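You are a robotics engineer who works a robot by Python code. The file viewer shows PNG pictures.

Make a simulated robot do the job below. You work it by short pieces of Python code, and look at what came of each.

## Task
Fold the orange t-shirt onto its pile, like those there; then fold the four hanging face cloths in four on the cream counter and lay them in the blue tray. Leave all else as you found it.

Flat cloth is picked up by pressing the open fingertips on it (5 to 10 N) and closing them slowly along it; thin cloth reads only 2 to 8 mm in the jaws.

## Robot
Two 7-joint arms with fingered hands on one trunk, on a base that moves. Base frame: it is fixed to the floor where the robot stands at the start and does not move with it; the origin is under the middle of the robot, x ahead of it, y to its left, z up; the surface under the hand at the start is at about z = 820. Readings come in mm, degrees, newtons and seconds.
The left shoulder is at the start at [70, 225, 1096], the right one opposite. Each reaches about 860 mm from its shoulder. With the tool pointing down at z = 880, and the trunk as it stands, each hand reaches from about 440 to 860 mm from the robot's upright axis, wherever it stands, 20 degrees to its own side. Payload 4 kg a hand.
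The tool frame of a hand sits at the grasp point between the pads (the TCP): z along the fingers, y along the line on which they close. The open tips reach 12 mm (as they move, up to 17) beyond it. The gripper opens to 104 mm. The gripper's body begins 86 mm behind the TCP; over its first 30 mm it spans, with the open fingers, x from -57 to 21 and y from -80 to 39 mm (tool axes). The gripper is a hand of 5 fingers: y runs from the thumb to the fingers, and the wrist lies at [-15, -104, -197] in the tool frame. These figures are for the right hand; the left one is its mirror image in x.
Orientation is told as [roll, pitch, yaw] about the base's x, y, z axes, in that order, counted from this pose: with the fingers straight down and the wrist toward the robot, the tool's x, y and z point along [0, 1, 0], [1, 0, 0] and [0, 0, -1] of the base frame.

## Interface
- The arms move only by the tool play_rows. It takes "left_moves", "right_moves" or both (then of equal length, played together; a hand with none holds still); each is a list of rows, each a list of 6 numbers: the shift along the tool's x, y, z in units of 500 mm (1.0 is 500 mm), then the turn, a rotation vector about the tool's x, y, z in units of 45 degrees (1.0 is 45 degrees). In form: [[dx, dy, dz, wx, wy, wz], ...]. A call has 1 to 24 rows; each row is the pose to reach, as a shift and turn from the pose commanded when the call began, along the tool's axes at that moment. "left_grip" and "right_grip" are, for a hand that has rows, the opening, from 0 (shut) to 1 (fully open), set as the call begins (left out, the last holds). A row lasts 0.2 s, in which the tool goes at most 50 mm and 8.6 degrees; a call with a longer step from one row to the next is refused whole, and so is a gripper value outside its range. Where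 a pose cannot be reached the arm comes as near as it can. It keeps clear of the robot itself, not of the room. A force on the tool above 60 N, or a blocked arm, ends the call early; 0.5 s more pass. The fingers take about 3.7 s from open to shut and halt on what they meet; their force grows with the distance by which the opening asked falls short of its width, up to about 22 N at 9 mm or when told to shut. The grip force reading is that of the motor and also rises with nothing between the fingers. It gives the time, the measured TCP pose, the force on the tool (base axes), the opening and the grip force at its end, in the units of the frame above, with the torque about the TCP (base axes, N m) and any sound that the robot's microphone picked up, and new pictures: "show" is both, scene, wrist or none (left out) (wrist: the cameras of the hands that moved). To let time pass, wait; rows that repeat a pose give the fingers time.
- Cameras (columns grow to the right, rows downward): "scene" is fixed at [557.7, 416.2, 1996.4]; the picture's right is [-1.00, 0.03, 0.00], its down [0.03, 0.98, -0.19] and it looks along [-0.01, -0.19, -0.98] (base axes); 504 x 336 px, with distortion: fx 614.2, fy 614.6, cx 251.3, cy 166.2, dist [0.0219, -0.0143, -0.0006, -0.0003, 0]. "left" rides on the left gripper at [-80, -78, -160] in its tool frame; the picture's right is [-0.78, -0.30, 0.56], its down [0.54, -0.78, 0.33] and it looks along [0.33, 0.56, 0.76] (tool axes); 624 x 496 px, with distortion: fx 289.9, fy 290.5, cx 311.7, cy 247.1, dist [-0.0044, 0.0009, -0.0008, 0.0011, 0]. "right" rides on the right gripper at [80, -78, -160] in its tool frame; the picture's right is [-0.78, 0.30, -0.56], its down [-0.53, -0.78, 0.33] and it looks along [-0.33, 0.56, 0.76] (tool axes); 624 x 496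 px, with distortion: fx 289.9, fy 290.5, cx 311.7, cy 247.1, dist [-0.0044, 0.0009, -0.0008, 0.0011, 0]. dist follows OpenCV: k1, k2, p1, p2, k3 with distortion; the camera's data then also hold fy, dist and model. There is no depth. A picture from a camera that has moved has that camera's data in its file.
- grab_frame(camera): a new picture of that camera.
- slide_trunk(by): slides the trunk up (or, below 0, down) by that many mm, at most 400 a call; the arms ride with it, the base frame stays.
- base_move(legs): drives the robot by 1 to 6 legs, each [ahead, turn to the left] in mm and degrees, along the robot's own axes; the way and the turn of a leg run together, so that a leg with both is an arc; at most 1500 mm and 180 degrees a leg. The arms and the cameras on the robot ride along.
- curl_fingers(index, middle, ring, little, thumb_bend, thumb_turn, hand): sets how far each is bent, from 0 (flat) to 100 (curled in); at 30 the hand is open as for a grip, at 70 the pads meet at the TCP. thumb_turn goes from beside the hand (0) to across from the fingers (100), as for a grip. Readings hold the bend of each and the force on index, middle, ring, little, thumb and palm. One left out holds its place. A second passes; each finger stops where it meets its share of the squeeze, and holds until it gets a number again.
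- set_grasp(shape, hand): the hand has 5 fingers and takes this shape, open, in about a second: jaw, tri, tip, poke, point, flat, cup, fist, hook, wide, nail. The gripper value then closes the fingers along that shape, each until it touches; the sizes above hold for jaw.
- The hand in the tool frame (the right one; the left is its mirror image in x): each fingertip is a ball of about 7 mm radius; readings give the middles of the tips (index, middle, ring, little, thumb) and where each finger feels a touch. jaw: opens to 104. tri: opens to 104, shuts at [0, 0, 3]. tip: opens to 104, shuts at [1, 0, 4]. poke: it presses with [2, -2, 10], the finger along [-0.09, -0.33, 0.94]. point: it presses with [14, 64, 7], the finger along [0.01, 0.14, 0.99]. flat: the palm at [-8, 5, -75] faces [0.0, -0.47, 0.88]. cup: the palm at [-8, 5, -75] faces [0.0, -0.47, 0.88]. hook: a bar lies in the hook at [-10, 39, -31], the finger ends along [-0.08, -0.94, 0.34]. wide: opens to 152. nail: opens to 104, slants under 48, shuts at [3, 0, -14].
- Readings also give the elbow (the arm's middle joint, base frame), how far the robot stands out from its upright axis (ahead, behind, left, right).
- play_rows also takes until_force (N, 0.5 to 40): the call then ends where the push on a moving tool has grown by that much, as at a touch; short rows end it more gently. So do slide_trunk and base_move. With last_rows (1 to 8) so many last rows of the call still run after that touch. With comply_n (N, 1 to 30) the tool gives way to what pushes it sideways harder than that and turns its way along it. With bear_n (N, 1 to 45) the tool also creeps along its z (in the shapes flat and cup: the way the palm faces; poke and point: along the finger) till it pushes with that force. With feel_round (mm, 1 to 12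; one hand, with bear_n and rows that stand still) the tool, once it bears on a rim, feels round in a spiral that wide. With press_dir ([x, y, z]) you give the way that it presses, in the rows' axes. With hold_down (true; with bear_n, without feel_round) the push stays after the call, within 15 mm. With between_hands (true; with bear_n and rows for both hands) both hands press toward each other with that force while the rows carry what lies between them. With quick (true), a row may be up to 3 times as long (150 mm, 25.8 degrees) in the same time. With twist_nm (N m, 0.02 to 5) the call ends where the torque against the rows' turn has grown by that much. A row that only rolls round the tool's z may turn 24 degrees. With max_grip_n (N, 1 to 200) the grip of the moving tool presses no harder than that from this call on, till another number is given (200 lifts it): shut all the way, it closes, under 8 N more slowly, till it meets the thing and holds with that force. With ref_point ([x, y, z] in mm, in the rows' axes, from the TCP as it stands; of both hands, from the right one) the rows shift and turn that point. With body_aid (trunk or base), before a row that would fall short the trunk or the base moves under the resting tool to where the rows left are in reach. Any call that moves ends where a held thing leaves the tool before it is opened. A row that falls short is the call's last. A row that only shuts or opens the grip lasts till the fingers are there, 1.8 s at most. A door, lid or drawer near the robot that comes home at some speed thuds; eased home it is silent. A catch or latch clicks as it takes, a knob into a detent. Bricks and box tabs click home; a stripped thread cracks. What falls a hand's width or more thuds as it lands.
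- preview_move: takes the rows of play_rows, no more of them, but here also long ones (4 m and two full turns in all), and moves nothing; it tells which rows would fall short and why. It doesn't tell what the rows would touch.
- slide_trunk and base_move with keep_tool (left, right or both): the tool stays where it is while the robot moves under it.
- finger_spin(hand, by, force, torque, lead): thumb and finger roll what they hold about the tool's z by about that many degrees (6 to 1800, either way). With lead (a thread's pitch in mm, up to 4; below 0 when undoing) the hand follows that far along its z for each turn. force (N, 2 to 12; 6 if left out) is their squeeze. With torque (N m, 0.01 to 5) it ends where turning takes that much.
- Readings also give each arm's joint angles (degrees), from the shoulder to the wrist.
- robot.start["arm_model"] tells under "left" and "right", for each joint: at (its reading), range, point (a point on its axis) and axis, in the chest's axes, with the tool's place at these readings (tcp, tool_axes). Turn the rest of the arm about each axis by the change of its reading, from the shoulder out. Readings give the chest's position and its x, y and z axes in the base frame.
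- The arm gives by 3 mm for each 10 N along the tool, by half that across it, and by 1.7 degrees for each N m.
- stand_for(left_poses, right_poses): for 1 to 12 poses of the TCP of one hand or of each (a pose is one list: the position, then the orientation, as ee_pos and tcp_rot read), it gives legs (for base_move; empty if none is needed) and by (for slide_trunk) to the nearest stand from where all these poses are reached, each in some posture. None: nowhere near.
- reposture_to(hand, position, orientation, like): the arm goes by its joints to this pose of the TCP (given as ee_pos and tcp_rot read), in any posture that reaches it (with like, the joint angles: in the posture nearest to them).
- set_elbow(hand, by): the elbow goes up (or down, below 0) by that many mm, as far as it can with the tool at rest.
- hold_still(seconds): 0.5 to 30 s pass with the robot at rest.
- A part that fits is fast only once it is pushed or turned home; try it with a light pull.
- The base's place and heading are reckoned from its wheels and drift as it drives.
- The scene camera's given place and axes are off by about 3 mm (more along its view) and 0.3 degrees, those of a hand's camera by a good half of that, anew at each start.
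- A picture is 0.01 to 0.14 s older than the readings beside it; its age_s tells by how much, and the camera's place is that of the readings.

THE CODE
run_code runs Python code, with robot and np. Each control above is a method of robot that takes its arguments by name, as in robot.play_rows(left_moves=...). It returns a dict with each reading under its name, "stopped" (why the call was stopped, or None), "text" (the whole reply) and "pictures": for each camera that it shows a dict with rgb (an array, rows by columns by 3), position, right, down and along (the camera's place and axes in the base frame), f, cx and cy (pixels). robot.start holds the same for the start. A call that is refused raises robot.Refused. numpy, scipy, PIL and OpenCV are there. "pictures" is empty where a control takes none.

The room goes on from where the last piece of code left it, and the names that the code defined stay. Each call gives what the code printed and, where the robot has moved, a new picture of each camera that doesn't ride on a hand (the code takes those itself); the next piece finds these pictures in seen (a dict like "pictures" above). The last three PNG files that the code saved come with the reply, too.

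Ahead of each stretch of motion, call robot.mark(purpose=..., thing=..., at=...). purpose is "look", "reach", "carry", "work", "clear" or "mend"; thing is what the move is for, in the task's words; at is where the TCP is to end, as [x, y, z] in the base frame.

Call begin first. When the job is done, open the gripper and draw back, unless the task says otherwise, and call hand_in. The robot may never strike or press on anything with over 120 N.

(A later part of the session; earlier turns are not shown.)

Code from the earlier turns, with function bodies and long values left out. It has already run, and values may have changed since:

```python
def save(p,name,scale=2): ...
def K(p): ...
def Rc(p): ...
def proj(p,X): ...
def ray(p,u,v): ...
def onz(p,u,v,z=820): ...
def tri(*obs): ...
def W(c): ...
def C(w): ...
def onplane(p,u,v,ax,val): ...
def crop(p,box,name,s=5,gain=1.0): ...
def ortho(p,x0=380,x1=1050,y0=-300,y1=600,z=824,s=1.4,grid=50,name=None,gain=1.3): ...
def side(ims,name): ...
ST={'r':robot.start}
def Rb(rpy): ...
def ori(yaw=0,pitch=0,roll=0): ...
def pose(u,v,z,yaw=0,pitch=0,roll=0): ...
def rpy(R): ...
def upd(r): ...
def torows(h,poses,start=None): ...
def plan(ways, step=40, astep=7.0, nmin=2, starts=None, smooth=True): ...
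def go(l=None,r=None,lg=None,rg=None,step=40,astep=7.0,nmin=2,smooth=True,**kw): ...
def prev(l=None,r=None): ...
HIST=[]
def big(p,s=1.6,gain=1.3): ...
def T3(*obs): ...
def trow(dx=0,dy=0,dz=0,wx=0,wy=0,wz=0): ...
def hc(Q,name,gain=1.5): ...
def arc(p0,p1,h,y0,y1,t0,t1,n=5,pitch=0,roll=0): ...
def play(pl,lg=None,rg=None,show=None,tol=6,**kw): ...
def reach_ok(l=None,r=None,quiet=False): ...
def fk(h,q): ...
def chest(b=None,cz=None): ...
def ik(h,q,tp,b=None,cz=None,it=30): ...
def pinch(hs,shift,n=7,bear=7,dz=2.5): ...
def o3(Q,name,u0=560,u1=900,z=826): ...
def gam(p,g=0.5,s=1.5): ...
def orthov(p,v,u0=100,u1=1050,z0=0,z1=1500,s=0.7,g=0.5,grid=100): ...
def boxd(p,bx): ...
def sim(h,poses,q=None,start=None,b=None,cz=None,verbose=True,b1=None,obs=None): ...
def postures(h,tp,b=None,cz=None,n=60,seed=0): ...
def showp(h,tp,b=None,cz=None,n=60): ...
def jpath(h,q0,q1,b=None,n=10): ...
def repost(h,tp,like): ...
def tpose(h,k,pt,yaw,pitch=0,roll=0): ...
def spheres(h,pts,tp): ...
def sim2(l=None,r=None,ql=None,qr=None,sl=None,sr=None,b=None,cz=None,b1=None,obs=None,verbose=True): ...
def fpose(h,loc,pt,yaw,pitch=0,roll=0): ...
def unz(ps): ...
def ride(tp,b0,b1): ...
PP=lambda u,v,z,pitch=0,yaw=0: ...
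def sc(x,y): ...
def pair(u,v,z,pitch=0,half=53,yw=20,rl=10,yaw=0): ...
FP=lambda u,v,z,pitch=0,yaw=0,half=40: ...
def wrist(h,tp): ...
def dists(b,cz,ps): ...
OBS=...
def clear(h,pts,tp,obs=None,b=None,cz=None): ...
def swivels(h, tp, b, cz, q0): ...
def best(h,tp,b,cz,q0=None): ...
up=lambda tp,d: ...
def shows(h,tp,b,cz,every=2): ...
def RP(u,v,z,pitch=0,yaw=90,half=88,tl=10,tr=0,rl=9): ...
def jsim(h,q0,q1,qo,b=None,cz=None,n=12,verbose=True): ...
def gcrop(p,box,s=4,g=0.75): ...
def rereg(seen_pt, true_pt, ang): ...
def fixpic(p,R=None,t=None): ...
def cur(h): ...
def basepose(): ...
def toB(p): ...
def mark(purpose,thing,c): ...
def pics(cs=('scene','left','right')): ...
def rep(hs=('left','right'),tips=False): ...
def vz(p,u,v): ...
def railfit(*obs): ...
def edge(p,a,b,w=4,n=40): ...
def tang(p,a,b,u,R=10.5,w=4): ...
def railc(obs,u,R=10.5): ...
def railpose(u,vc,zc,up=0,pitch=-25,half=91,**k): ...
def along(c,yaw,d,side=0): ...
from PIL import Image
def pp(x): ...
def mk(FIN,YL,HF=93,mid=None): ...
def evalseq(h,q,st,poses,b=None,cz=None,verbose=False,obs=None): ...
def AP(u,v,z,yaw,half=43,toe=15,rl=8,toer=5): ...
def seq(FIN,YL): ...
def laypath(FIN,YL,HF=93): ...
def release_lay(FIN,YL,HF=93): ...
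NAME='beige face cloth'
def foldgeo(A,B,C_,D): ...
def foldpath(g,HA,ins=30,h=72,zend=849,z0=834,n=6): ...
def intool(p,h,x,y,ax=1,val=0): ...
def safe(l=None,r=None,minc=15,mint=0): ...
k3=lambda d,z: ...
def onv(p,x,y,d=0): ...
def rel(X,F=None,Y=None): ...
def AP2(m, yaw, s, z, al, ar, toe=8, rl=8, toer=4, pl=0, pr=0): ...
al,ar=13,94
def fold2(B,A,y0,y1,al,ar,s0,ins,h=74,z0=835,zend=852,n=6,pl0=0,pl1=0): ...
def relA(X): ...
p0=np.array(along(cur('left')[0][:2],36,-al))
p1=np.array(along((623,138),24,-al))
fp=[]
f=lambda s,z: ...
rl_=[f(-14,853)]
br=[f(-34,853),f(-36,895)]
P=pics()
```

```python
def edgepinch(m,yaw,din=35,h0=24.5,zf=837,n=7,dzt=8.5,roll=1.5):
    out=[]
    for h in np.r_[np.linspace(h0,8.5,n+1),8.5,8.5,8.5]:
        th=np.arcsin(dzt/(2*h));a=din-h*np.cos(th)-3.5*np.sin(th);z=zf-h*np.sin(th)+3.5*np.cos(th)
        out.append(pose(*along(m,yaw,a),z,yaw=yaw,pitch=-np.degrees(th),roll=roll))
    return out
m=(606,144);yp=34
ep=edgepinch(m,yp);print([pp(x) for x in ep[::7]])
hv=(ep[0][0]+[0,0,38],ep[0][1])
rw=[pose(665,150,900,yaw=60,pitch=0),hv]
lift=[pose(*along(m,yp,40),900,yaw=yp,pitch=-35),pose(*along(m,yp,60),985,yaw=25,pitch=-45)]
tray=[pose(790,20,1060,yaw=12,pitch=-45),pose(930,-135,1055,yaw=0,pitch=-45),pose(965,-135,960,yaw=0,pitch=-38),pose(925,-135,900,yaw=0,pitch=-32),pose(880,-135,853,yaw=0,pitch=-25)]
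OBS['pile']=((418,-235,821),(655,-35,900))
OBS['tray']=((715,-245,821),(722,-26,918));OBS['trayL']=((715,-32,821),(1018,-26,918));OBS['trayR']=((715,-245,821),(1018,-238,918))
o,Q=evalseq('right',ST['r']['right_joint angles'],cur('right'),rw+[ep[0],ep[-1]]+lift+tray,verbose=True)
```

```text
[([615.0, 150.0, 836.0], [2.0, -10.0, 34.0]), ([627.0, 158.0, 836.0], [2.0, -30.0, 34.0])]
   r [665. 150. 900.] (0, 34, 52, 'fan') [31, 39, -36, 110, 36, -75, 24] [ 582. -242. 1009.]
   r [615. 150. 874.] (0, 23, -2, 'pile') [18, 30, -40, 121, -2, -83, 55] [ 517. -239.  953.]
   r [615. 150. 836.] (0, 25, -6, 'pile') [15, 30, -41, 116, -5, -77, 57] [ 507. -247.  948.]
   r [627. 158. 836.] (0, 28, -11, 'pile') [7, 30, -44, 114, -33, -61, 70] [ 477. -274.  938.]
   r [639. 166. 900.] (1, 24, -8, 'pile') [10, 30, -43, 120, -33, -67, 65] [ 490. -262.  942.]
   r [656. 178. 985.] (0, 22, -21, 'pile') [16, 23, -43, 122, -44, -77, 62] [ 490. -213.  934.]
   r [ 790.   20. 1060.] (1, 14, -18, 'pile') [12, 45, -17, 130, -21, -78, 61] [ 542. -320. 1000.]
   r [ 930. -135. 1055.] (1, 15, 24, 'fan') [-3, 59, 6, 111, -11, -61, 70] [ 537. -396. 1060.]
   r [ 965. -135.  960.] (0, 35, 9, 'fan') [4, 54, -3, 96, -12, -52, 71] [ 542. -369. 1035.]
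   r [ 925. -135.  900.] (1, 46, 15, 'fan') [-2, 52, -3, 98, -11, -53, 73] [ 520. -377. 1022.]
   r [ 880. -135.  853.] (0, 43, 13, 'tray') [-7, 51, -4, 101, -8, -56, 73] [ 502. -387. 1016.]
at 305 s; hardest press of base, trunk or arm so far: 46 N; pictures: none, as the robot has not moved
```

```python
seqR=rw+[ep[0],ep[-1]]+lift+tray
for cz in (1226,1285,1340,1390):
    st=(cur('right')[0]+[0,0,cz-1226],cur('right')[1])
    o=sorted(swivels('right',cur('right'),basepose(),1226,ST['r']['right_joint angles']),key=lambda x:x[0][2]);last=None
    for q,pts,m_,cl in o:
        if -60<q[2]<5 and (last is None or q[2]-last>5):
            last=q[2];out,Q=evalseq('right',q,st,seqR,cz=cz)
            print(cz,np.round(q).astype(int).tolist(),'err',max(x[0] for x in out),'m',min(x[1] for x in out),[(x[2],x[3][:3]) for x in out])
```

```text
1226 [52, 47, -55, 79, 98, -65, -51] err 1 m 14 [(12, 'fan'), (23, 'fan'), (56, 'pil'), (19, 'pil'), (32, 'pil'), (45, 'pil'), (36, 'fan'), (2, 'fan'), (-15, 'fan'), (-12, 'fan'), (2, 'fan')]
1226 [47, 44, -44, 79, 91, -71, -51] err 1 m 14 [(29, 'fan'), (32, 'pil'), (25, 'pil'), (12, 'pil'), (17, 'pil'), (10, 'pil'), (15, 'pil'), (5, 'fan'), (-9, 'fan'), (-4, 'fan'), (12, 'fan')]
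1226 [42, 39, -33, 79, 84, -77, -51] err 1 m 14 [(52, 'fan'), (-2, 'pil'), (-6, 'pil'), (-11, 'pil'), (-8, 'pil'), (-21, 'pil'), (-18, 'pil'), (24, 'fan'), (9, 'fan'), (15, 'fan'), (13, 'tra')]
1226 [38, 33, -23, 79, 77, -84, -52] err 1 m 14 [(17, 'pil'), (-32, 'pil'), (-35, 'pil'), (-35, 'pil'), (-32, 'pil'), (-46, 'pil'), (-44, 'pil'), (20, 'pil'), (33, 'fan'), (40, 'fan'), (13, 'tra')]
1226 [36, 27, -13, 79, 69, -91, -54] err 1 m 14 [(-12, 'pil'), (-48, 'pil'), (-44, 'pil'), (-34, 'pil'), (-21, 'pil'), (-17, 'pil'), (-49, 'pil'), (-34, 'pil'), (11, 'pil'), (4, 'pil'), (-3, 'pil')]
1226 [34, 20, -4, 79, 60, -97, -57] err 1 m 13 [(-30, 'pil'), (-45, 'pil'), (-12, 'pil'), (-13, 'pil'), (-9, 'tor'), (-51, 'tor'), (-50, 'pil'), (-49, 'pil'), (-23, 'pil'), (-37, 'pil'), (-44, 'pil')]
1226 [35, 14, 5, 79, 51, -103, -61] err 1 m 3 [(-36, 'pil'), (-52, 'tor'), (-50, 'tor'), (-45, 'tor'), (-51, 'tor'), (-52, 'tor'), (-52, 'tor'), (-47, 'pil'), (-29, 'pil'), (-43, 'pil'), (-50, 'pil')]
1285 [52, 47, -55, 79, 98, -65, -51] err 1 m 19 [(17, 'fan'), (39, 'fan'), (75, 'pil'), (26, 'pil'), (39, 'pil'), (68, 'pil'), (62, 'fan'), (4, 'fan'), (-6, 'fan'), (-3, 'fan'), (13, 'tra')]
1285 [47, 44, -44, 79, 91, -71, -51] err 1 m 19 [(34, 'fan'), (63, 'fan'), (58, 'pil'), (20, 'pil'), (33, 'pil'), (38, 'pil'), (42, 'pil'), (18, 'fan'), (6, 'fan'), (11, 'fan'), (13, 'tra')]
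1285 [42, 39, -33, 79, 84, -77, -51] err 1 m 19 [(56, 'fan'), (35, 'pil'), (31, 'pil'), (15, 'pil'), (25, 'pil'), (14, 'pil'), (16, 'pil'), (38, 'fan'), (27, 'fan'), (34, 'fan'), (13, 'tra')]
1285 [38, 33, -23, 79, 77, -84, -52] err 1 m 19 [(57, 'pil'), (12, 'pil'), (11, 'pil'), (10, 'pil'), (16, 'pil'), (6, 'tor'), (11, 'pil'), (35, 'pil'), (50, 'fan'), (51, 'tra'), (13, 'tra')]
1285 [36, 27, -13, 79, 69, -91, -54] err 1 m 15 [(32, 'pil'), (8, 'pil'), (20, 'tor'), (-6, 'tor'), (-6, 'tor'), (-50, 'tor'), (-43, 'tor'), (10, 'pil'), (39, 'pil'), (28, 'pil'), (13, 'tra')]
1285 [34, 20, -4, 79, 60, -97, -57] err 1 m 3 [(17, 'pil'), (-24, 'tor'), (-23, 'tor'), (-37, 'tor'), (-42, 'tor'), (-52, 'tor'), (-52, 'tor'), (8, 'pil'), (23, 'pil'), (15, 'pil'), (10, 'pil')]
1285 [35, 14, 5, 79, 51, -103, -61] err 1 m 3 [(13, 'tor'), (-52, 'tor'), (-52, 'tor'), (-52, 'tor'), (-52, 'tor'), (-52, 'tor'), (-52, 'tor'), (8, 'pil'), (23, 'pil'), (15, 'pil'), (10, 'pil')]
1340 [52, 47, -55, 79, 98, -65, -51] err 1 m 25 [(21, 'fan'), (57, 'fan'), (75, 'tor'), (31, 'pil'), (45, 'pil'), (65, 'tor'), (69, 'tor'), (16, 'fan'), (8, 'fan'), (13, 'fan'), (13, 'tra')]
1340 [47, 44, -44, 79, 91, -71, -51] err 1 m 25 [(38, 'fan'), (69, 'tor'), (65, 'tor'), (29, 'pil'), (41, 'pil'), (51, 'tor'), (54, 'tor'), (34, 'fan'), (25, 'fan'), (31, 'fan'), (13, 'tra')]
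1340 [42, 39, -33, 79, 84, -77, -51] err 1 m 25 [(59, 'fan'), (53, 'tor'), (51, 'tor'), (25, 'pil'), (37, 'pil'), (16, 'tor'), (24, 'tor'), (55, 'fan'), (48, 'fan'), (50, 'tra'), (13, 'tra')]
1340 [38, 33, -23, 79, 77, -84, -52] err 1 m 16 [(65, 'tor'), (34, 'tor'), (33, 'tor'), (-5, 'tor'), (-4, 'tor'), (-45, 'tor'), (-36, 'tor'), (42, 'tor'), (65, 'fan'), (50, 'tra'), (13, 'tra')]
1340 [36, 27, -13, 79, 69, -91, -54] err 1 m 2 [(48, 'tor'), (-4, 'tor'), (-5, 'tor'), (-38, 'tor'), (-39, 'tor'), (-52, 'tor'), (-52, 'tor'), (24, 'tor'), (57, 'tor'), (51, 'tra'), (13, 'tra')]
1340 [34, 20, -4, 79, 60, -97, -57] err 0 m 3 [(29, 'tor'), (-47, 'tor'), (-45, 'tor'), (-52, 'tor'), (-52, 'tor'), (-52, 'tor'), (-52, 'tor'), (25, 'tor'), (58, 'tor'), (51, 'tra'), (13, 'tra')]
1340 [35, 14, 5, 79, 51, -103, -61] err 1 m 2 [(3, 'tor'), (-52, 'tor'), (-52, 'tor'), (-52, 'tor'), (-52, 'tor'), (-52, 'tor'), (-52, 'tor'), (25, 'tor'), (58, 'tor'), (51, 'tra'), (13, 'tra')]
1390 [52, 47, -55, 79, 98, -65, -51] err 1 m 32 [(25, 'fan'), (69, 'tor'), (64, 'tor'), (35, 'pil'), (49, 'pil'), (52, 'tor'), (56, 'tor'), (33, 'fan'), (27, 'fan'), (33, 'fan'), (13, 'tra')]
1390 [47, 44, -44, 79, 91, -71, -51] err 1 m 32 [(40, 'fan'), (57, 'tor'), (53, 'tor'), (34, 'pil'), (42, 'tor'), (25, 'tor'), (32, 'tor'), (53, 'fan'), (48, 'fan'), (50, 'tra'), (13, 'tra')]
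1390 [42, 39, -33, 79, 84, -77, -51] err 1 m 19 [(60, 'fan'), (41, 'tor'), (38, 'tor'), (2, 'tor'), (0, 'tor'), (-32, 'tor'), (-24, 'tor'), (44, 'tor'), (67, 'fan'), (50, 'tra'), (13, 'tra')]
1390 [38, 33, -23, 79, 77, -84, -52] err 1 m 2 [(59, 'tor'), (15, 'tor'), (11, 'tor'), (-52, 'tor'), (-51, 'tor'), (-52, 'tor'), (-52, 'tor'), (22, 'tor'), (54, 'tor'), (49, 'tor'), (13, 'tra')]
1390 [36, 27, -13, 79, 69, -91, -54] err 0 m 2 [(42, 'tor'), (-25, 'tor'), (-25, 'tor'), (-52, 'tor'), (-52, 'tor'), (-52, 'tor'), (-52, 'tor'), (22, 'tor'), (54, 'tor'), (49, 'tor'), (13, 'tra')]
1390 [34, 20, -4, 79, 60, -97, -57] err 1 m 2 [(25, 'tor'), (-52, 'tor'), (-52, 'tor'), (-52, 'tor'), (-52, 'tor'), (-52, 'tor'), (-52, 'tor'), (22, 'tor'), (54, 'tor'), (49, 'tor'), (13, 'tra')]
1390 [35, 14, 5, 79, 51, -103, -61] err 1 m 2 [(-6, 'tor'), (-52, 'tor'), (-52, 'tor'), (-52, 'tor'), (-52, 'tor'), (-52, 'tor'), (-52, 'tor'), (22, 'tor'), (54, 'tor'), (49, 'tor'), (13, 'tra')]
at 305 s; hardest press of base, trunk or arm so far: 46 N; pictures: none, as the robot has not moved
```

```python
mark('reach',NAME,ep[0])
upd(robot.slide_trunk(by=100))
rw=[pose(660,148,950,yaw=64,pitch=-3),hv];lw=[pose(560,215,990,yaw=-25,pitch=-8,roll=2),pose(470,300,975,yaw=0,pitch=-15,roll=-4)]
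sim2(lw,rw)
if safe(lw,rw): go(lw,rw,lg=0.31,rg=0.33,step=42,astep=7.5)
rep(tips=True)
P=pics()
side([gam(P['left'],0.75,1.3),gam(P['right'],0.75,1.3)],'h.png')
side([ortho(P['right'],540,800,60,320,z=830,s=2.5,gain=1.2,grid=20),ortho(P['scene'],540,800,60,320,z=835,s=2.5,gain=1.2,grid=20)],'o2.png')
```

```text
gap 17
    l [560. 215. 990.] err 0 q [68, 24, -90, 97, 60, -39, 11] elb [ 173.  423. 1213.] {'torso': 33}
    r [660. 148. 950.] err 0 q [23, 39, -35, 108, 34, -64, 18] elb [ 558. -261. 1089.] {}
gap 67
    l [470. 300. 975.] err 0 q [51, 46, -79, 113, 32, -37, 39] elb [  31.  439. 1178.] {}
    r [615. 150. 874.] err 0 q [6, 22, -34, 108, -12, -66, 51] elb [ 450. -247. 1019.] {}
left end q [52, 46, -80, 113, 32, -37, 40] elb [  32.  440. 1181.] err 0 {}
right end q [6, 23, -35, 108, -12, -66, 52] elb [ 453. -247. 1021.] err 0 {}
t 309.5 stopped: None base [135.7 -71.   41.8] chest z 1325.5 []
  left [469.3 300.2 976.6] rpy [ -3.8 -15.1   0. ] F [ 0.6  1.5 -0.9] w 30.3 ff [0.0, 0.0, 0.0, 0.1, 0.0, 0.1] elb [  27.5  436.  1173. ] q [50, 46, -77, 114, 33, -38, 38]
    tips [[492.6, 293.8, 978.8], [492.5, 311.0, 978.4], [493.4, 328.5, 979.8], [492.7, 344.3, 992.7], [446.1, 300.4, 967.3]]
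  right [614.6 150.2 874.8] rpy [  1.5 -10.2  33.9] F [0.3 1.5 0.4] w 33.7 ff [0.0, 0.0, 0.0, 0.1, 0.0, 0.0] elb [ 444.9 -245.4 1018. ] q [6, 22, -33, 108, -12, -66, 50]
    tips [[631.6, 168.8, 875.2], [639.9, 155.8, 874.9], [650.5, 140.4, 878.8], [658.4, 127.0, 890.5], [594.3, 136.6, 867.4]]
at 310 s; hardest press of base, trunk or arm so far: 46 N; pictures: scene, h.png, o2.png
```

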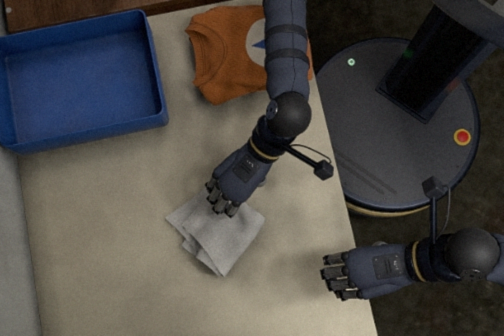

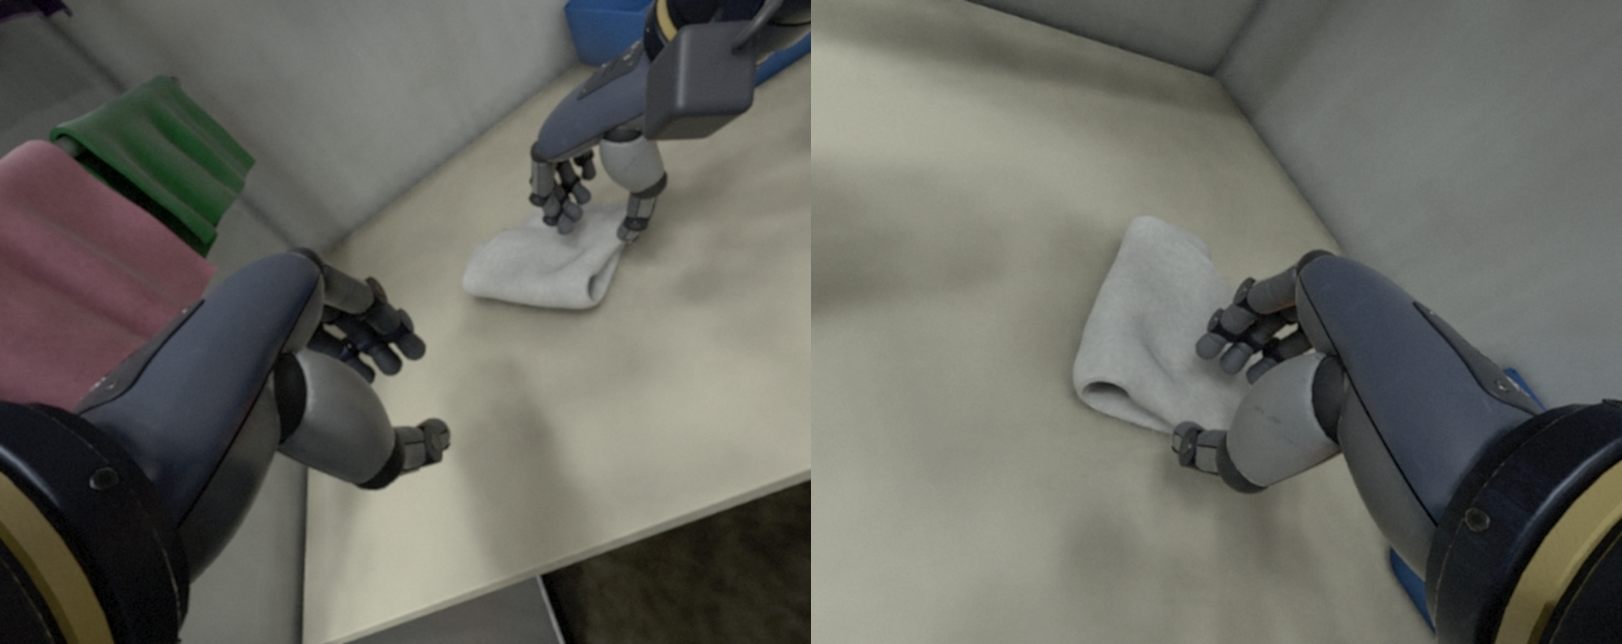

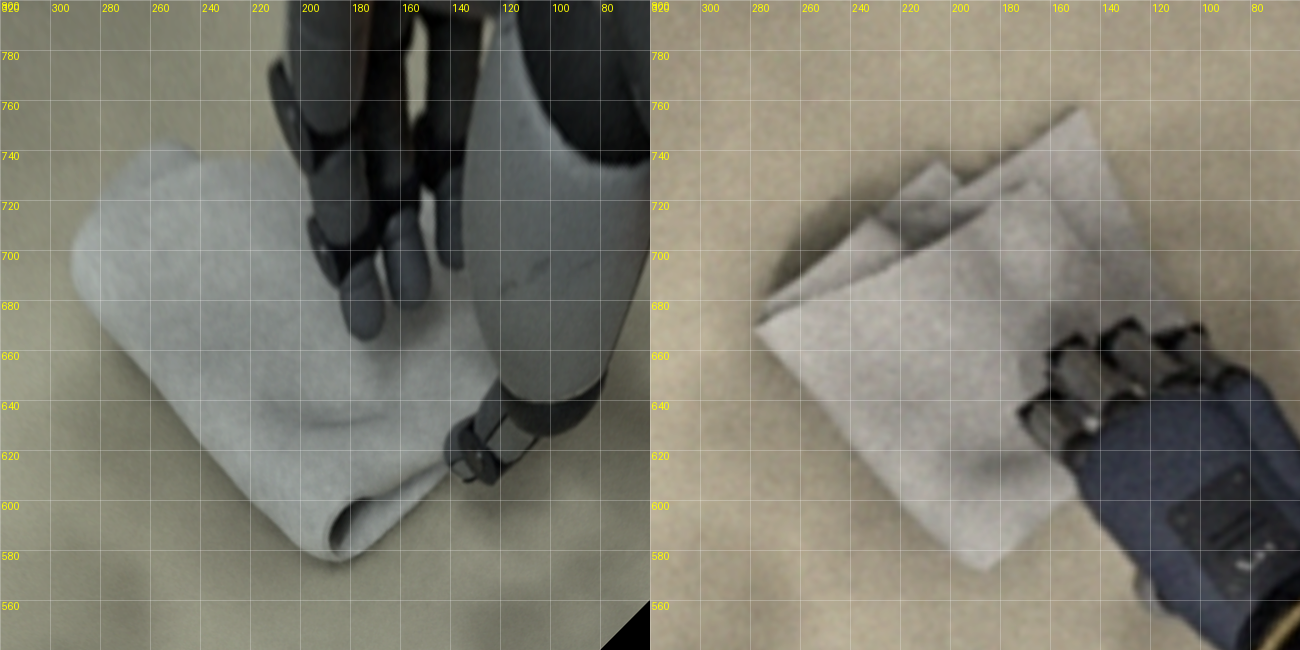

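```python
m=(607,141);yp=36
ep=edgepinch(m,yp)
def do_edgepinch(ep,bear=7):
    go(r=(ep[0][0]+[0,0,2],ep[0][1]),step=20)
    upd(robot.play_rows(right_moves=[trow(dz=1.5),trow(dz=2.5),trow(dz=2.5)],bear_n=bear))
    rep(('right',),tips=True)
    dz=cur('right')[0][2]-ep[0][0][2]
    play({'right':[(p+[0,0,min(dz,0)],R) for p,R in ep[1:]]},rg=0.0,bear_n=bear)
    rep(('right',),tips=True)
mark('reach',NAME,ep[0])
do_edgepinch(ep)
P=pics()
a=gcrop(P['left'],(340,120,520,280),s=4,g=0.8);b=gcrop(P['right'],(170,160,400,400),s=3,g=0.8);side([a,b],'c.png')
```

```text
t 311.3 stopped: None base [135.6 -70.9  41.8] chest z 1326.2 []
  right [614.8 147.6 837.2] rpy [  1.4 -10.5  36.2] F [-1.2 -0.1  6.8] w 34.3 ff [0.1, 0.1, 0.0, 0.1, 0.0, 0.0] elb [ 443.3 -252.2 1019. ] q [4, 22, -34, 102, -13, -57, 52]
    tips [[631.0, 166.8, 837.7], [639.8, 154.2, 837.5], [651.0, 139.2, 841.4], [659.4, 126.2, 853.0], [595.1, 133.2, 829.7]]
t 313.8 stopped: None base [135.7 -71.   41.8] chest z 1326.1 []
  right [626.9 155.  838.1] rpy [  1.6 -29.6  35.9] F [-3.   0.8  8. ] w 0.0 ff [0.0, 0.0, 0.1, 0.0, 0.1, 0.0] elb [ 388.7 -262.4 1007. ] q [-4, 17, -30, 97, -46, -38, 69]
    tips [[631.9, 164.9, 839.7], [641.1, 152.6, 837.7], [647.2, 135.8, 838.5], [650.1, 119.0, 848.9], [621.4, 149.9, 830.7]]
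at 314 s; hardest press of base, trunk or arm so far: 46 N; pictures: scene, c.png
```

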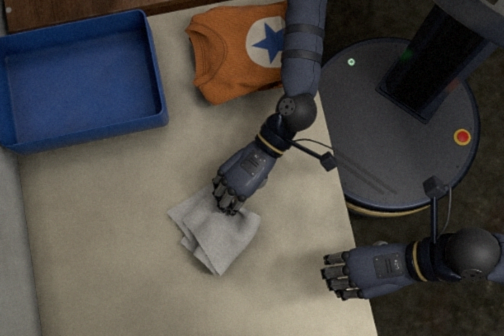

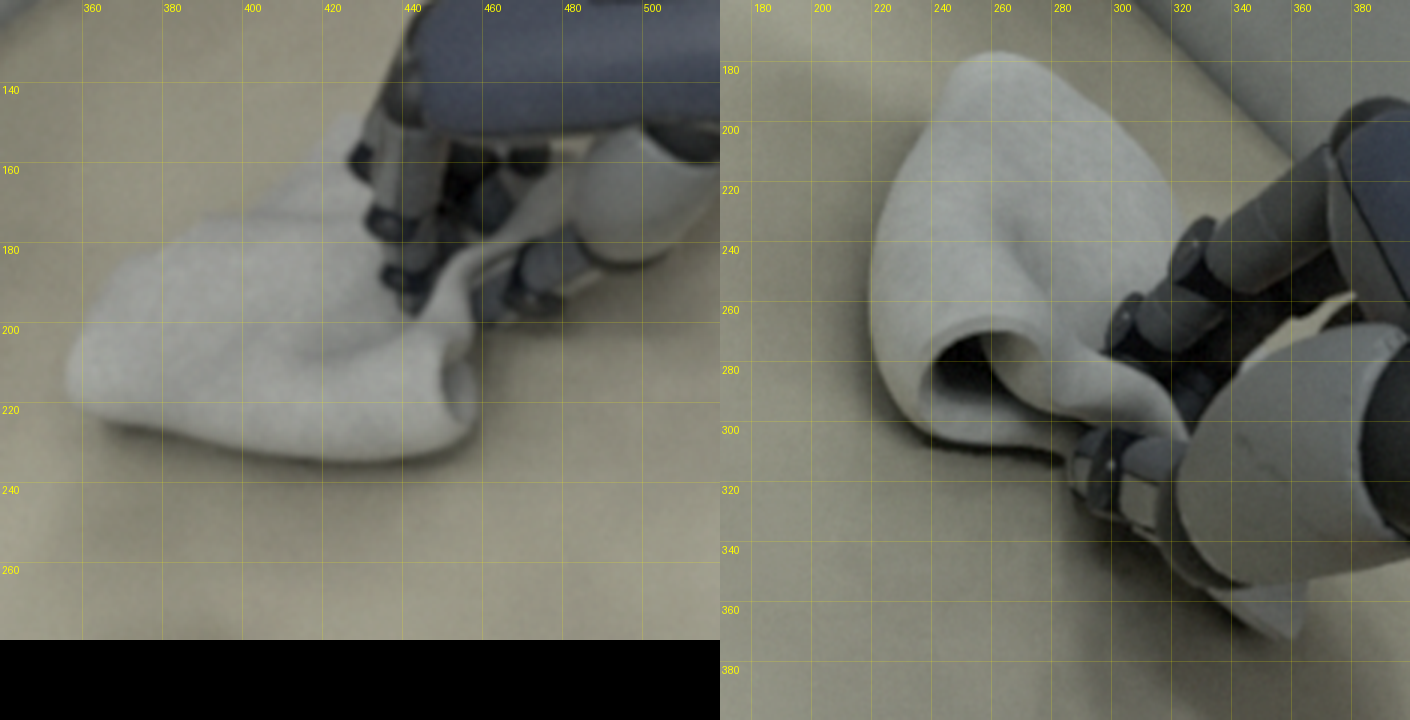

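```python
rw=[pose(*along(m,yp,45),890,yaw=yp,pitch=-27),pose(*along(m,yp,85),950,yaw=30,pitch=-20),pose(*along(m,yp,105,-10),1005,yaw=24,pitch=-15)]
if safe(None,rw):
    mark('carry',NAME,[880,-135,853])
    go(r=rw,step=28)
rep(('right',))
P=pics()
side([gam(P['left'],0.75,1.3),gam(P['right'],0.75,1.3)],'h.png')
```

```text
right end q [22, 13, -26, 106, -14, -82, 43] elb [ 484. -148. 1033.] err 0 {}
t 315.9 stopped: None base [135.6 -70.9  41.8] chest z 1326.6 []
  right [ 699.1  194.4 1002.2] rpy [  0.2 -14.8  23.7] F [-1.3  1.3 -0.5] w 0.0 ff [0.0, 0.1, 0.0, 0.0, 0.1, 0.1] elb [ 480.4 -147.8 1033. ] q [22, 12, -26, 105, -14, -82, 43]
at 316 s; hardest press of base, trunk or arm so far: 46 N; pictures: scene, h.png
```

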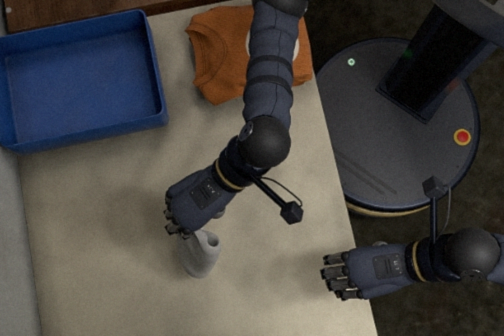

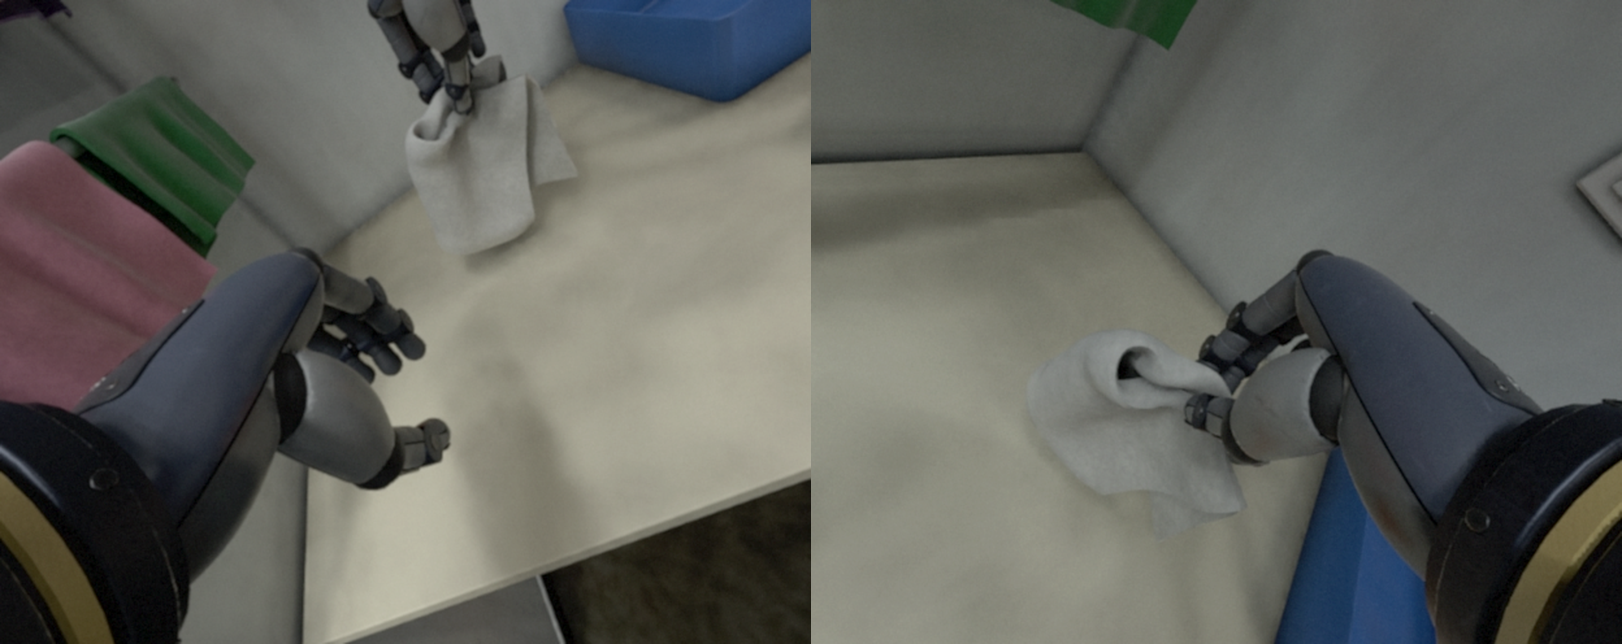

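```python
a=gcrop(P['left'],(290,30,460,210),s=4.4,g=0.9);b=gcrop(P['right'],(150,240,350,430),s=4,g=0.8);side([a,b],'c.png')
gcrop(P['scene'],(150,200,250,300),s=7,g=0.9).save('d.png')
```

```text
at 316 s; hardest press of base, trunk or arm so far: 46 N; pictures: c.png, d.png
```

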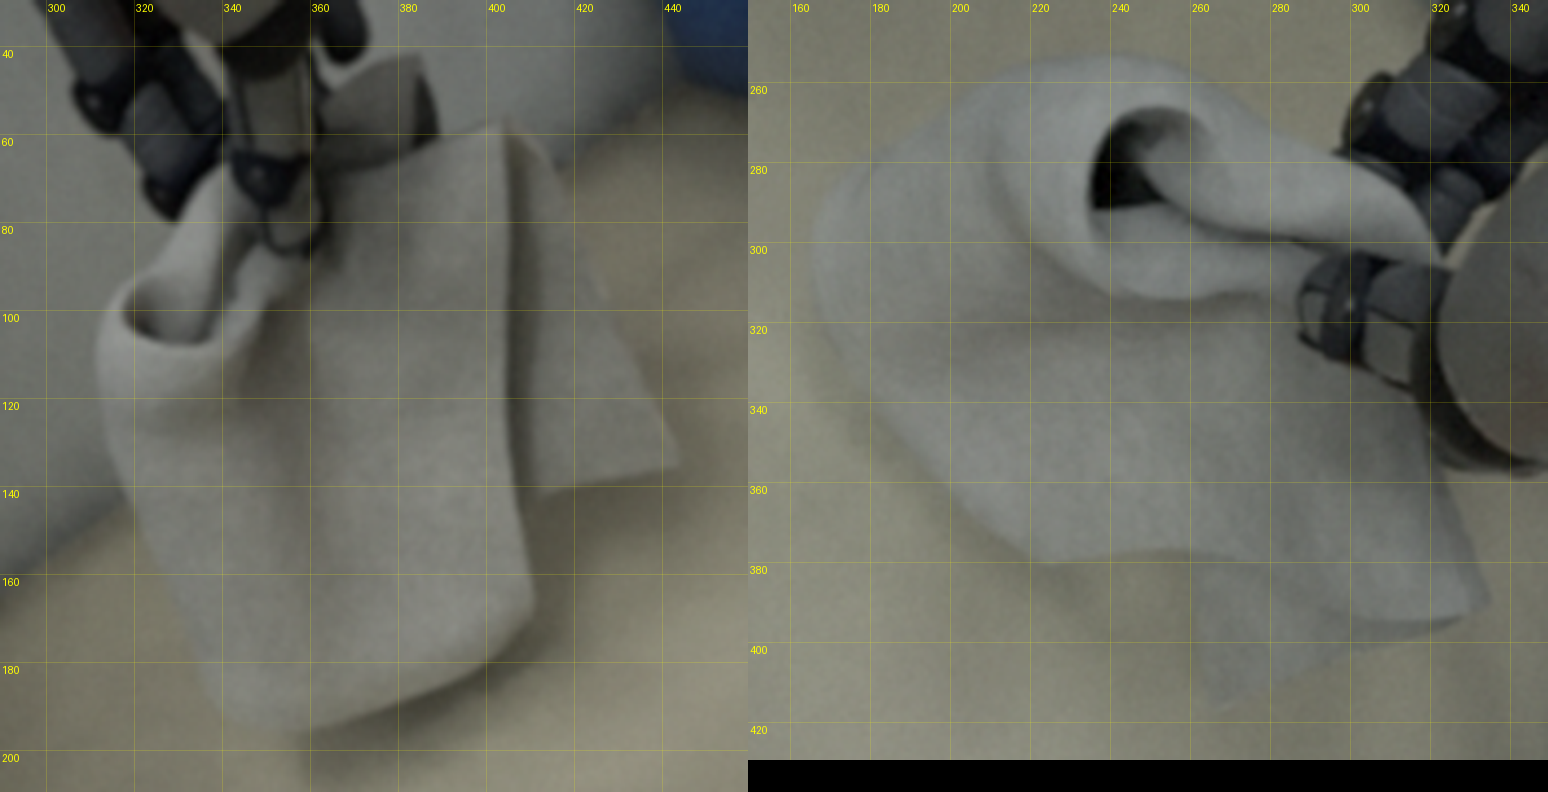

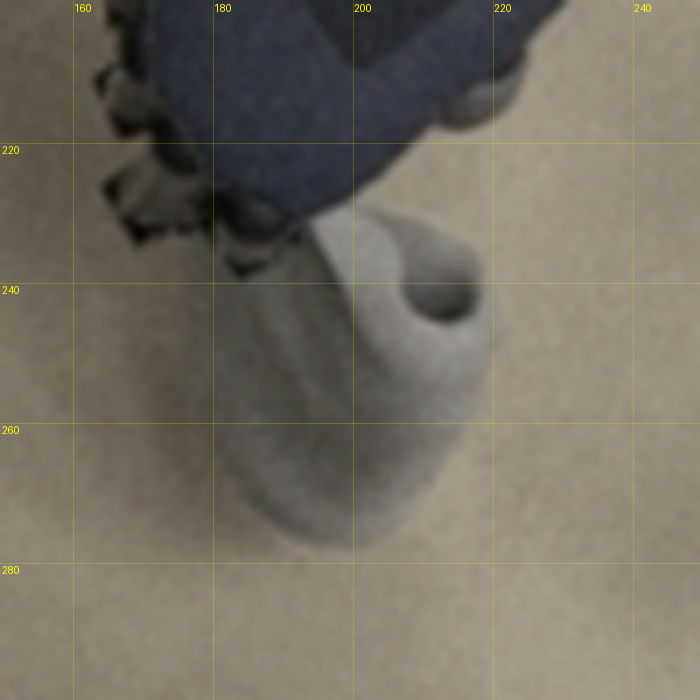

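```python
L,Rr,S_=P['left'],P['right'],P['scene'];t=cur('right')[0]
def rl(X): return rel(X,t,24)-[0,0,t[2]]
for n_,o in (('inner corner',((L,444,135),(Rr,266,416))),('outer corner',((L,410,168),(Rr,224,380))),('A',((L,403,57),(Rr,335,391))),('spine top',((L,325,105),(Rr,236,290))),('outer spine bottom',((Rr,166,295),(S_,200,277)))):
    X,e=T3(*o);print(n_,rl(X),e)
```

```text
inner corner [ -31.9  -60.3 -130.7] [1.9, 1.9]
outer corner [ -11.6  -12.7 -144.1] [0.4, 0.4]
A [-42.5 -39.3 -10.1] [0.4, 0.4]
spine top [-25.1  48.5   7.8] [0.3, 0.3]
outer spine bottom [  41.6   68.6 -147.8] [3.4, 3.4]
at 316 s; hardest press of base, trunk or arm so far: 46 N; pictures: none, as the robot has not moved
```

```python
rw=[pose(790,30,1085,yaw=12,pitch=-32),pose(872,-140,1085,yaw=0,pitch=-45),pose(885,-140,1010,yaw=0,pitch=-45)]
rest=[pose(900,-138,960,yaw=0,pitch=-42),pose(890,-138,905,yaw=0,pitch=-34),pose(872,-138,853,yaw=0,pitch=-24)]
evalseq('right',ST['r']['right_joint angles'],cur('right'),rw+rest,verbose=True)
if safe(None,rw):
    go(r=rw,step=38)
rep(('right',))
P=pics()
side([gam(P['left'],0.75,1.3),gam(P['right'],0.7,1.3)],'h.png')
```

```text
r [ 790.   30. 1085.] (0, 21, 42, 'torso') [9, 30, -8, 123, -16, -76, 47] [ 494. -273. 1046.]
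   r [ 872. -140. 1085.] (0, 21, 79, 'torso') [-12, 37, 15, 117, -24, -54, 60] [ 447. -368. 1068.]
   r [ 885. -140. 1010.] (0, 30, 79, 'torso') [-11, 30, 12, 106, -36, -43, 68] [ 426. -343. 1046.]
   r [ 900. -138.  960.] (0, 41, 71, 'tray') [-8, 29, 11, 96, -38, -38, 71] [ 432. -325. 1039.]
   r [ 890. -138.  905.] (0, 49, 38, 'tray') [-7, 29, 8, 91, -32, -39, 69] [ 436. -325. 1040.]
   r [ 872. -138.  853.] (1, 53, 12, 'tray') [-6, 31, 4, 87, -21, -41, 65] [ 445. -328. 1045.]
right end q [-11, 29, 13, 106, -36, -42, 67] elb [ 423. -339. 1043.] err 0 {}
t 320.6 stopped: None base [135.6 -70.9  41.8] chest z 1326.7 []
  right [ 886.3 -139.  1010.5] rpy [ -0.4 -45.    0.5] F [-0.8 -0.2  2.2] w 0.0 ff [0.1, 0.0, 0.0, 0.0, 0.0, 0.0] elb [ 424.6 -339.2 1044. ] q [-10, 30, 13, 105, -36, -42, 66]
at 321 s; hardest press of base, trunk or arm so far: 46 N; pictures: scene, h.png
```

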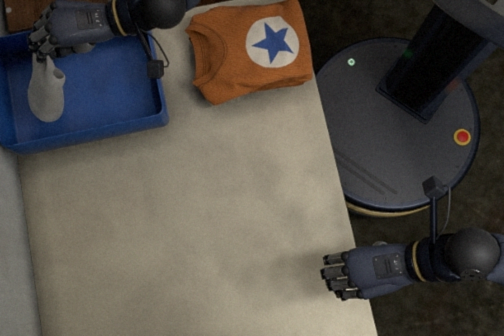

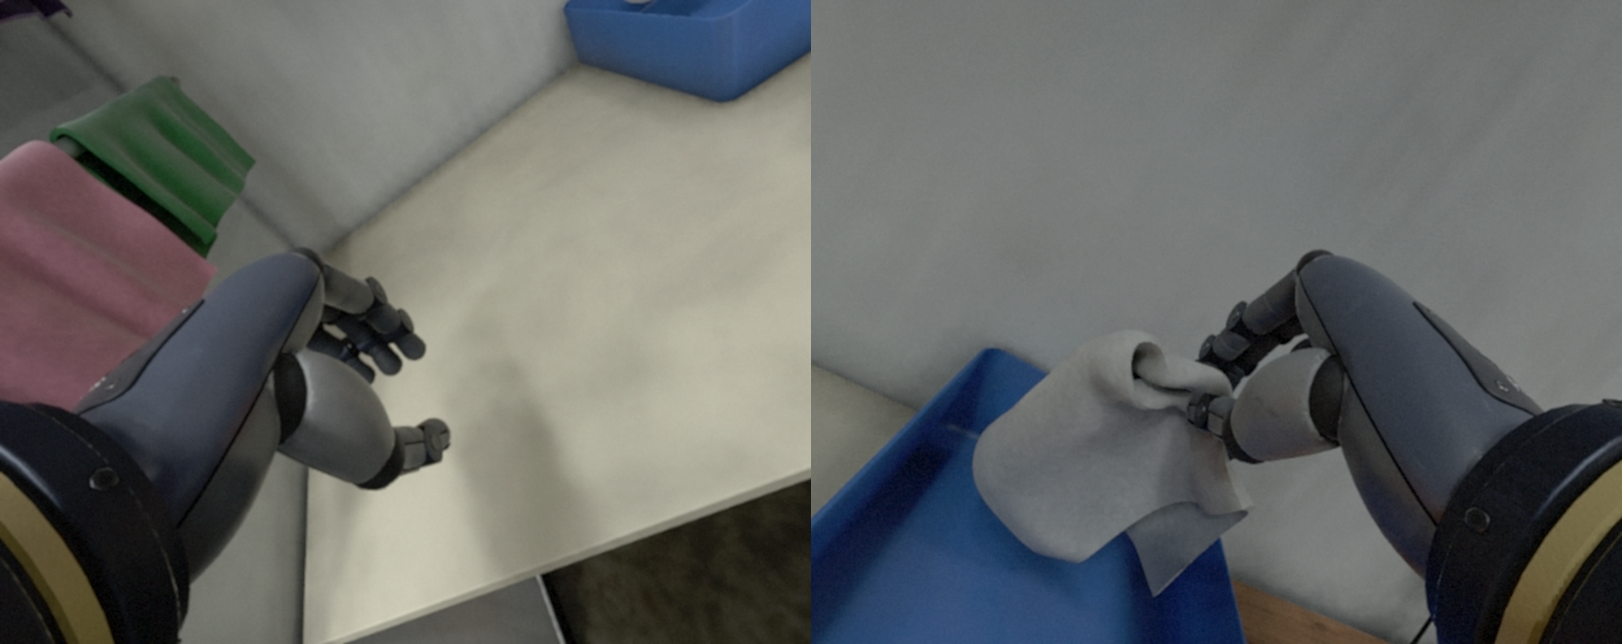

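```python
def rimgap(tp):
    p,R=tp;pts=[((-35,-45),20),((-50,-75),18),((-62,-100),22),((-70,-150),42),((-104,-197),44)]
    o=[]
    for (y,z),r in pts:
        c=p+R@np.array([-10,y,z]);o.append(np.hypot(c[0]-720,max(0,c[2]-916))-r)
    return round(min(o))
vt=-143
lay_=[pose(948,vt,992,0,-45),pose(938,vt,966,0,-42),pose(903,vt,935,0,-35),pose(865,vt,896,0,-24),pose(833,vt,864,0,-11),pose(823,vt,851,0,-5)]
print([rimgap(x) for x in lay_])
OB2={k:v for k,v in OBS.items() if k not in('tray',)}
o,Q=evalseq('right',ST['r']['right_joint angles'],cur('right'),lay_,verbose=True,obs=OB2)
if min(x[2] for x in o)>12 and min(rimgap(x) for x in lay_)>8 and reach_ok(None,lay_):
    mark('carry',NAME,lay_[-1])
    go(r=lay_,step=22)
rep(('right',),tips=True)
P=pics()
side([gam(P['right'],0.7,1.3),ortho(P['scene'],700,1030,-270,0,z=835,s=2,gain=1.8,grid=20)],'h.png')
```

```text
[99, 83, 67, 44, 26, 22]
   r [ 948. -143.  992.] (0, 44, 54, 'fan') [-1, 32, 11, 90, -37, -35, 69] [ 467. -314. 1048.]
   r [ 938. -143.  966.] (0, 54, 55, 'fan') [-2, 31, 11, 89, -35, -35, 69] [ 461. -315. 1045.]
   r [ 903. -143.  935.] (0, 51, 60, 'fan') [-6, 32, 9, 93, -28, -40, 66] [ 447. -332. 1048.]
   r [ 865. -143.  896.] (0, 48, 65, 'fan') [-9, 34, 6, 96, -15, -47, 61] [ 445. -348. 1056.]
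   r [ 833. -143.  864.] (0, 48, 56, 'trayR') [-9, 38, 4, 96, 0, -55, 56] [ 457. -358. 1066.]
   r [ 823. -143.  851.] (0, 49, 52, 'trayR') [-8, 39, 2, 94, 7, -58, 53] [ 466. -358. 1071.]
t 325.4 stopped: None base [135.7 -71.   41.8] chest z 1325.7 []
  right [ 822.7 -142.6  852.3] rpy [ 0.1 -5.1 -0.2] F [0.1 1.1 1.6] w 0.0 ff [0.0, 0.0, 0.0, 0.0, 0.1, 0.0] elb [ 463.8 -356.3 1068. ] q [-8, 39, 3, 94, 7, -58, 52]
    tips [[830.1, -134.9, 849.3], [831.7, -153.6, 848.5], [822.4, -170.9, 852.6], [824.8, -185.2, 864.2], [814.8, -144.2, 848.5]]
at 326 s; hardest press of base, trunk or arm so far: 46 N; pictures: scene, h.png
```

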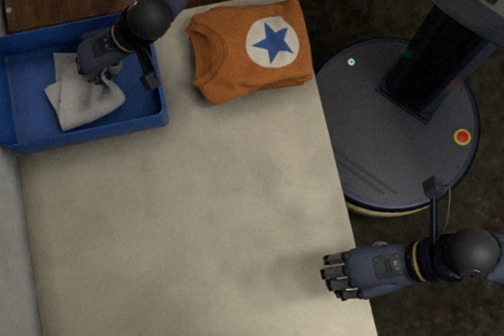

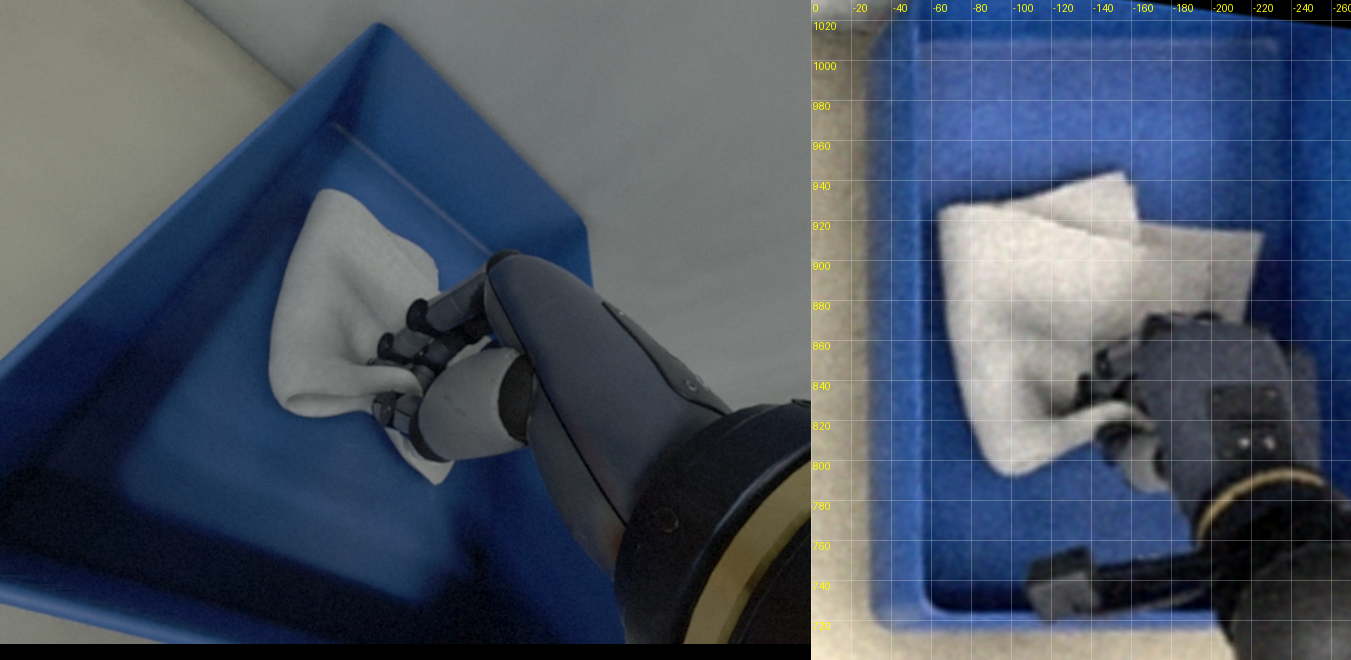

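```python
rl_=[pose(816,vt,855,0,-3)];up=[pose(806,vt,868,0,2),pose(812,vt,930,0,-3),pose(800,-110,990,5,-5)]
print([rimgap(x) for x in rl_+up])
o,Q=evalseq('right',ST['r']['right_joint angles'],cur('right'),rl_+up,verbose=True,obs=OB2)
mark('clear',NAME,up[-1])
go(r=rl_,rg=0.27,nmin=5)
go(r=up,step=28)
if not ST['ok'] and 'held thing' in str(ST['r']['stopped']): go(r=up[1:],step=28)
rep(('right',))
P=pics()
side([gam(P['right'],0.7,1.3),ortho(P['right'],700,1030,-270,0,z=838,s=2,gain=1.8,grid=20)],'h.png')
```

```text
[24, 30, 59, 103]
   r [ 816. -143.  855.] (0, 48, 54, 'trayR') [-8, 40, 3, 96, 9, -60, 52] [ 467. -360. 1071.]
   r [ 806. -143.  868.] (0, 46, 49, 'fan') [-7, 42, 4, 98, 16, -66, 49] [ 477. -364. 1080.]
   r [ 812. -143.  930.] (0, 37, 50, 'fan') [-9, 45, 8, 107, 15, -71, 51] [ 480. -379. 1093.]
   r [ 800. -110.  990.] (0, 29, 54, 'fan') [-6, 48, 7, 115, 18, -79, 50] [ 499. -377. 1104.]
t 329.2 stopped: None base [135.7 -71.   41.8] chest z 1326.0 []
  right [ 799.4 -109.6  989.8] rpy [-0.3 -5.   5. ] F [ 1.1 -0.2 -0.5] w 28.9 ff [0.1, 0.0, 0.0, 0.1, 0.1, 0.1] elb [ 498.4 -375.5 1104. ] q [-5, 47, 7, 115, 18, -79, 50]
at 329 s; hardest press of base, trunk or arm so far: 46 N; pictures: scene, h.png
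```

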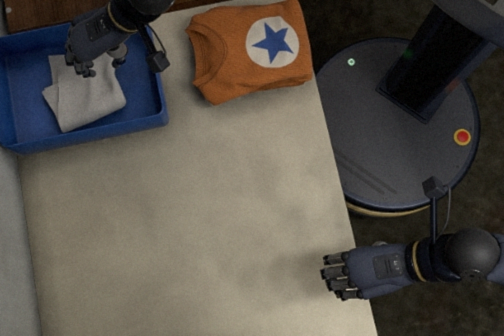

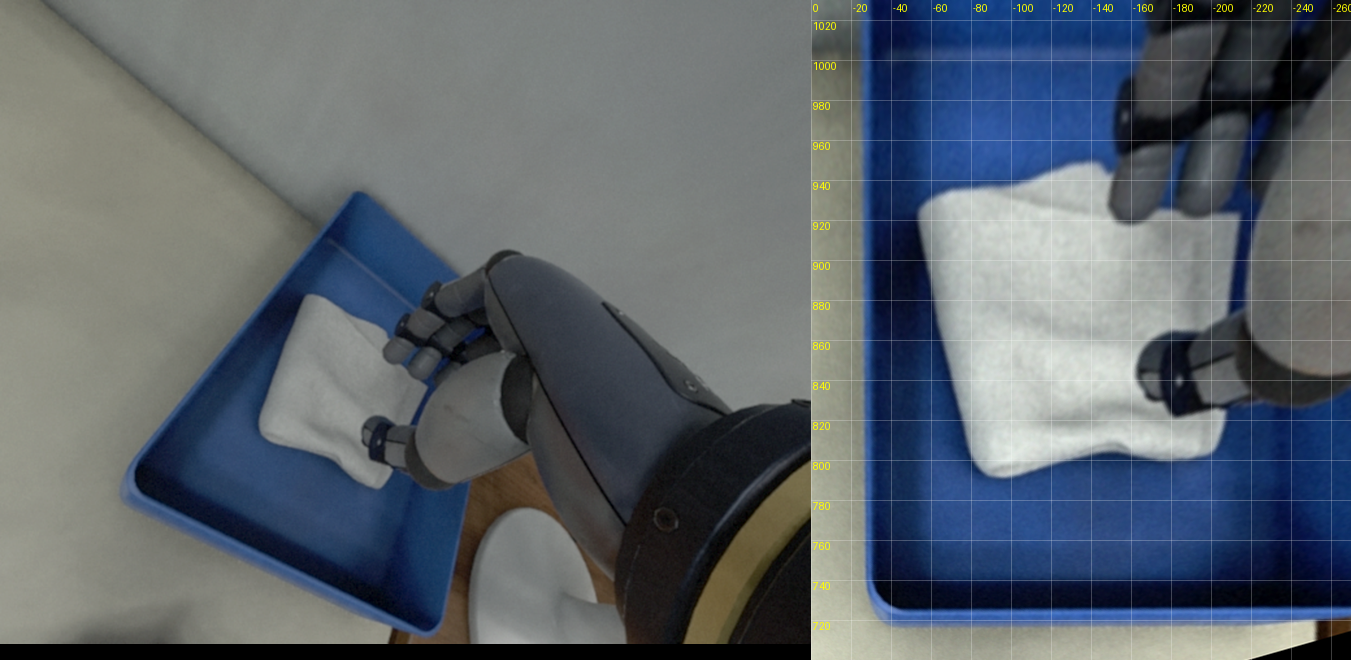

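```python
from PIL import ImageOps
def enh(p,box,s,lo,hi):
    a=p['rgb'].astype(float).mean(2);a=np.clip((a-lo)/(hi-lo),0,1)*255
    im=Image.fromarray(a.astype(np.uint8)).crop(box);return im.resize((int(im.width*s),int(im.height*s)),Image.BICUBIC)
print(P['right']['rgb'][290,250],P['scene']['rgb'][105,80])
Pp=HIST[-2]
side([enh(P['right'],(190,215,340,385),4.6,40,125).convert('RGB'),enh(P['scene'],(30,40,140,140),7.5,30,150).convert('RGB')],'c.png')
side([enh(Pp['right'],(190,130,360,385),3.2,30,110).convert('RGB'),enh(Pp['scene'],(30,40,140,140),7.5,30,150).convert('RGB')],'d.png')
```

```text
[111 113 109] [118 114 108]
at 329 s; hardest press of base, trunk or arm so far: 46 N; pictures: c.png, d.png
```

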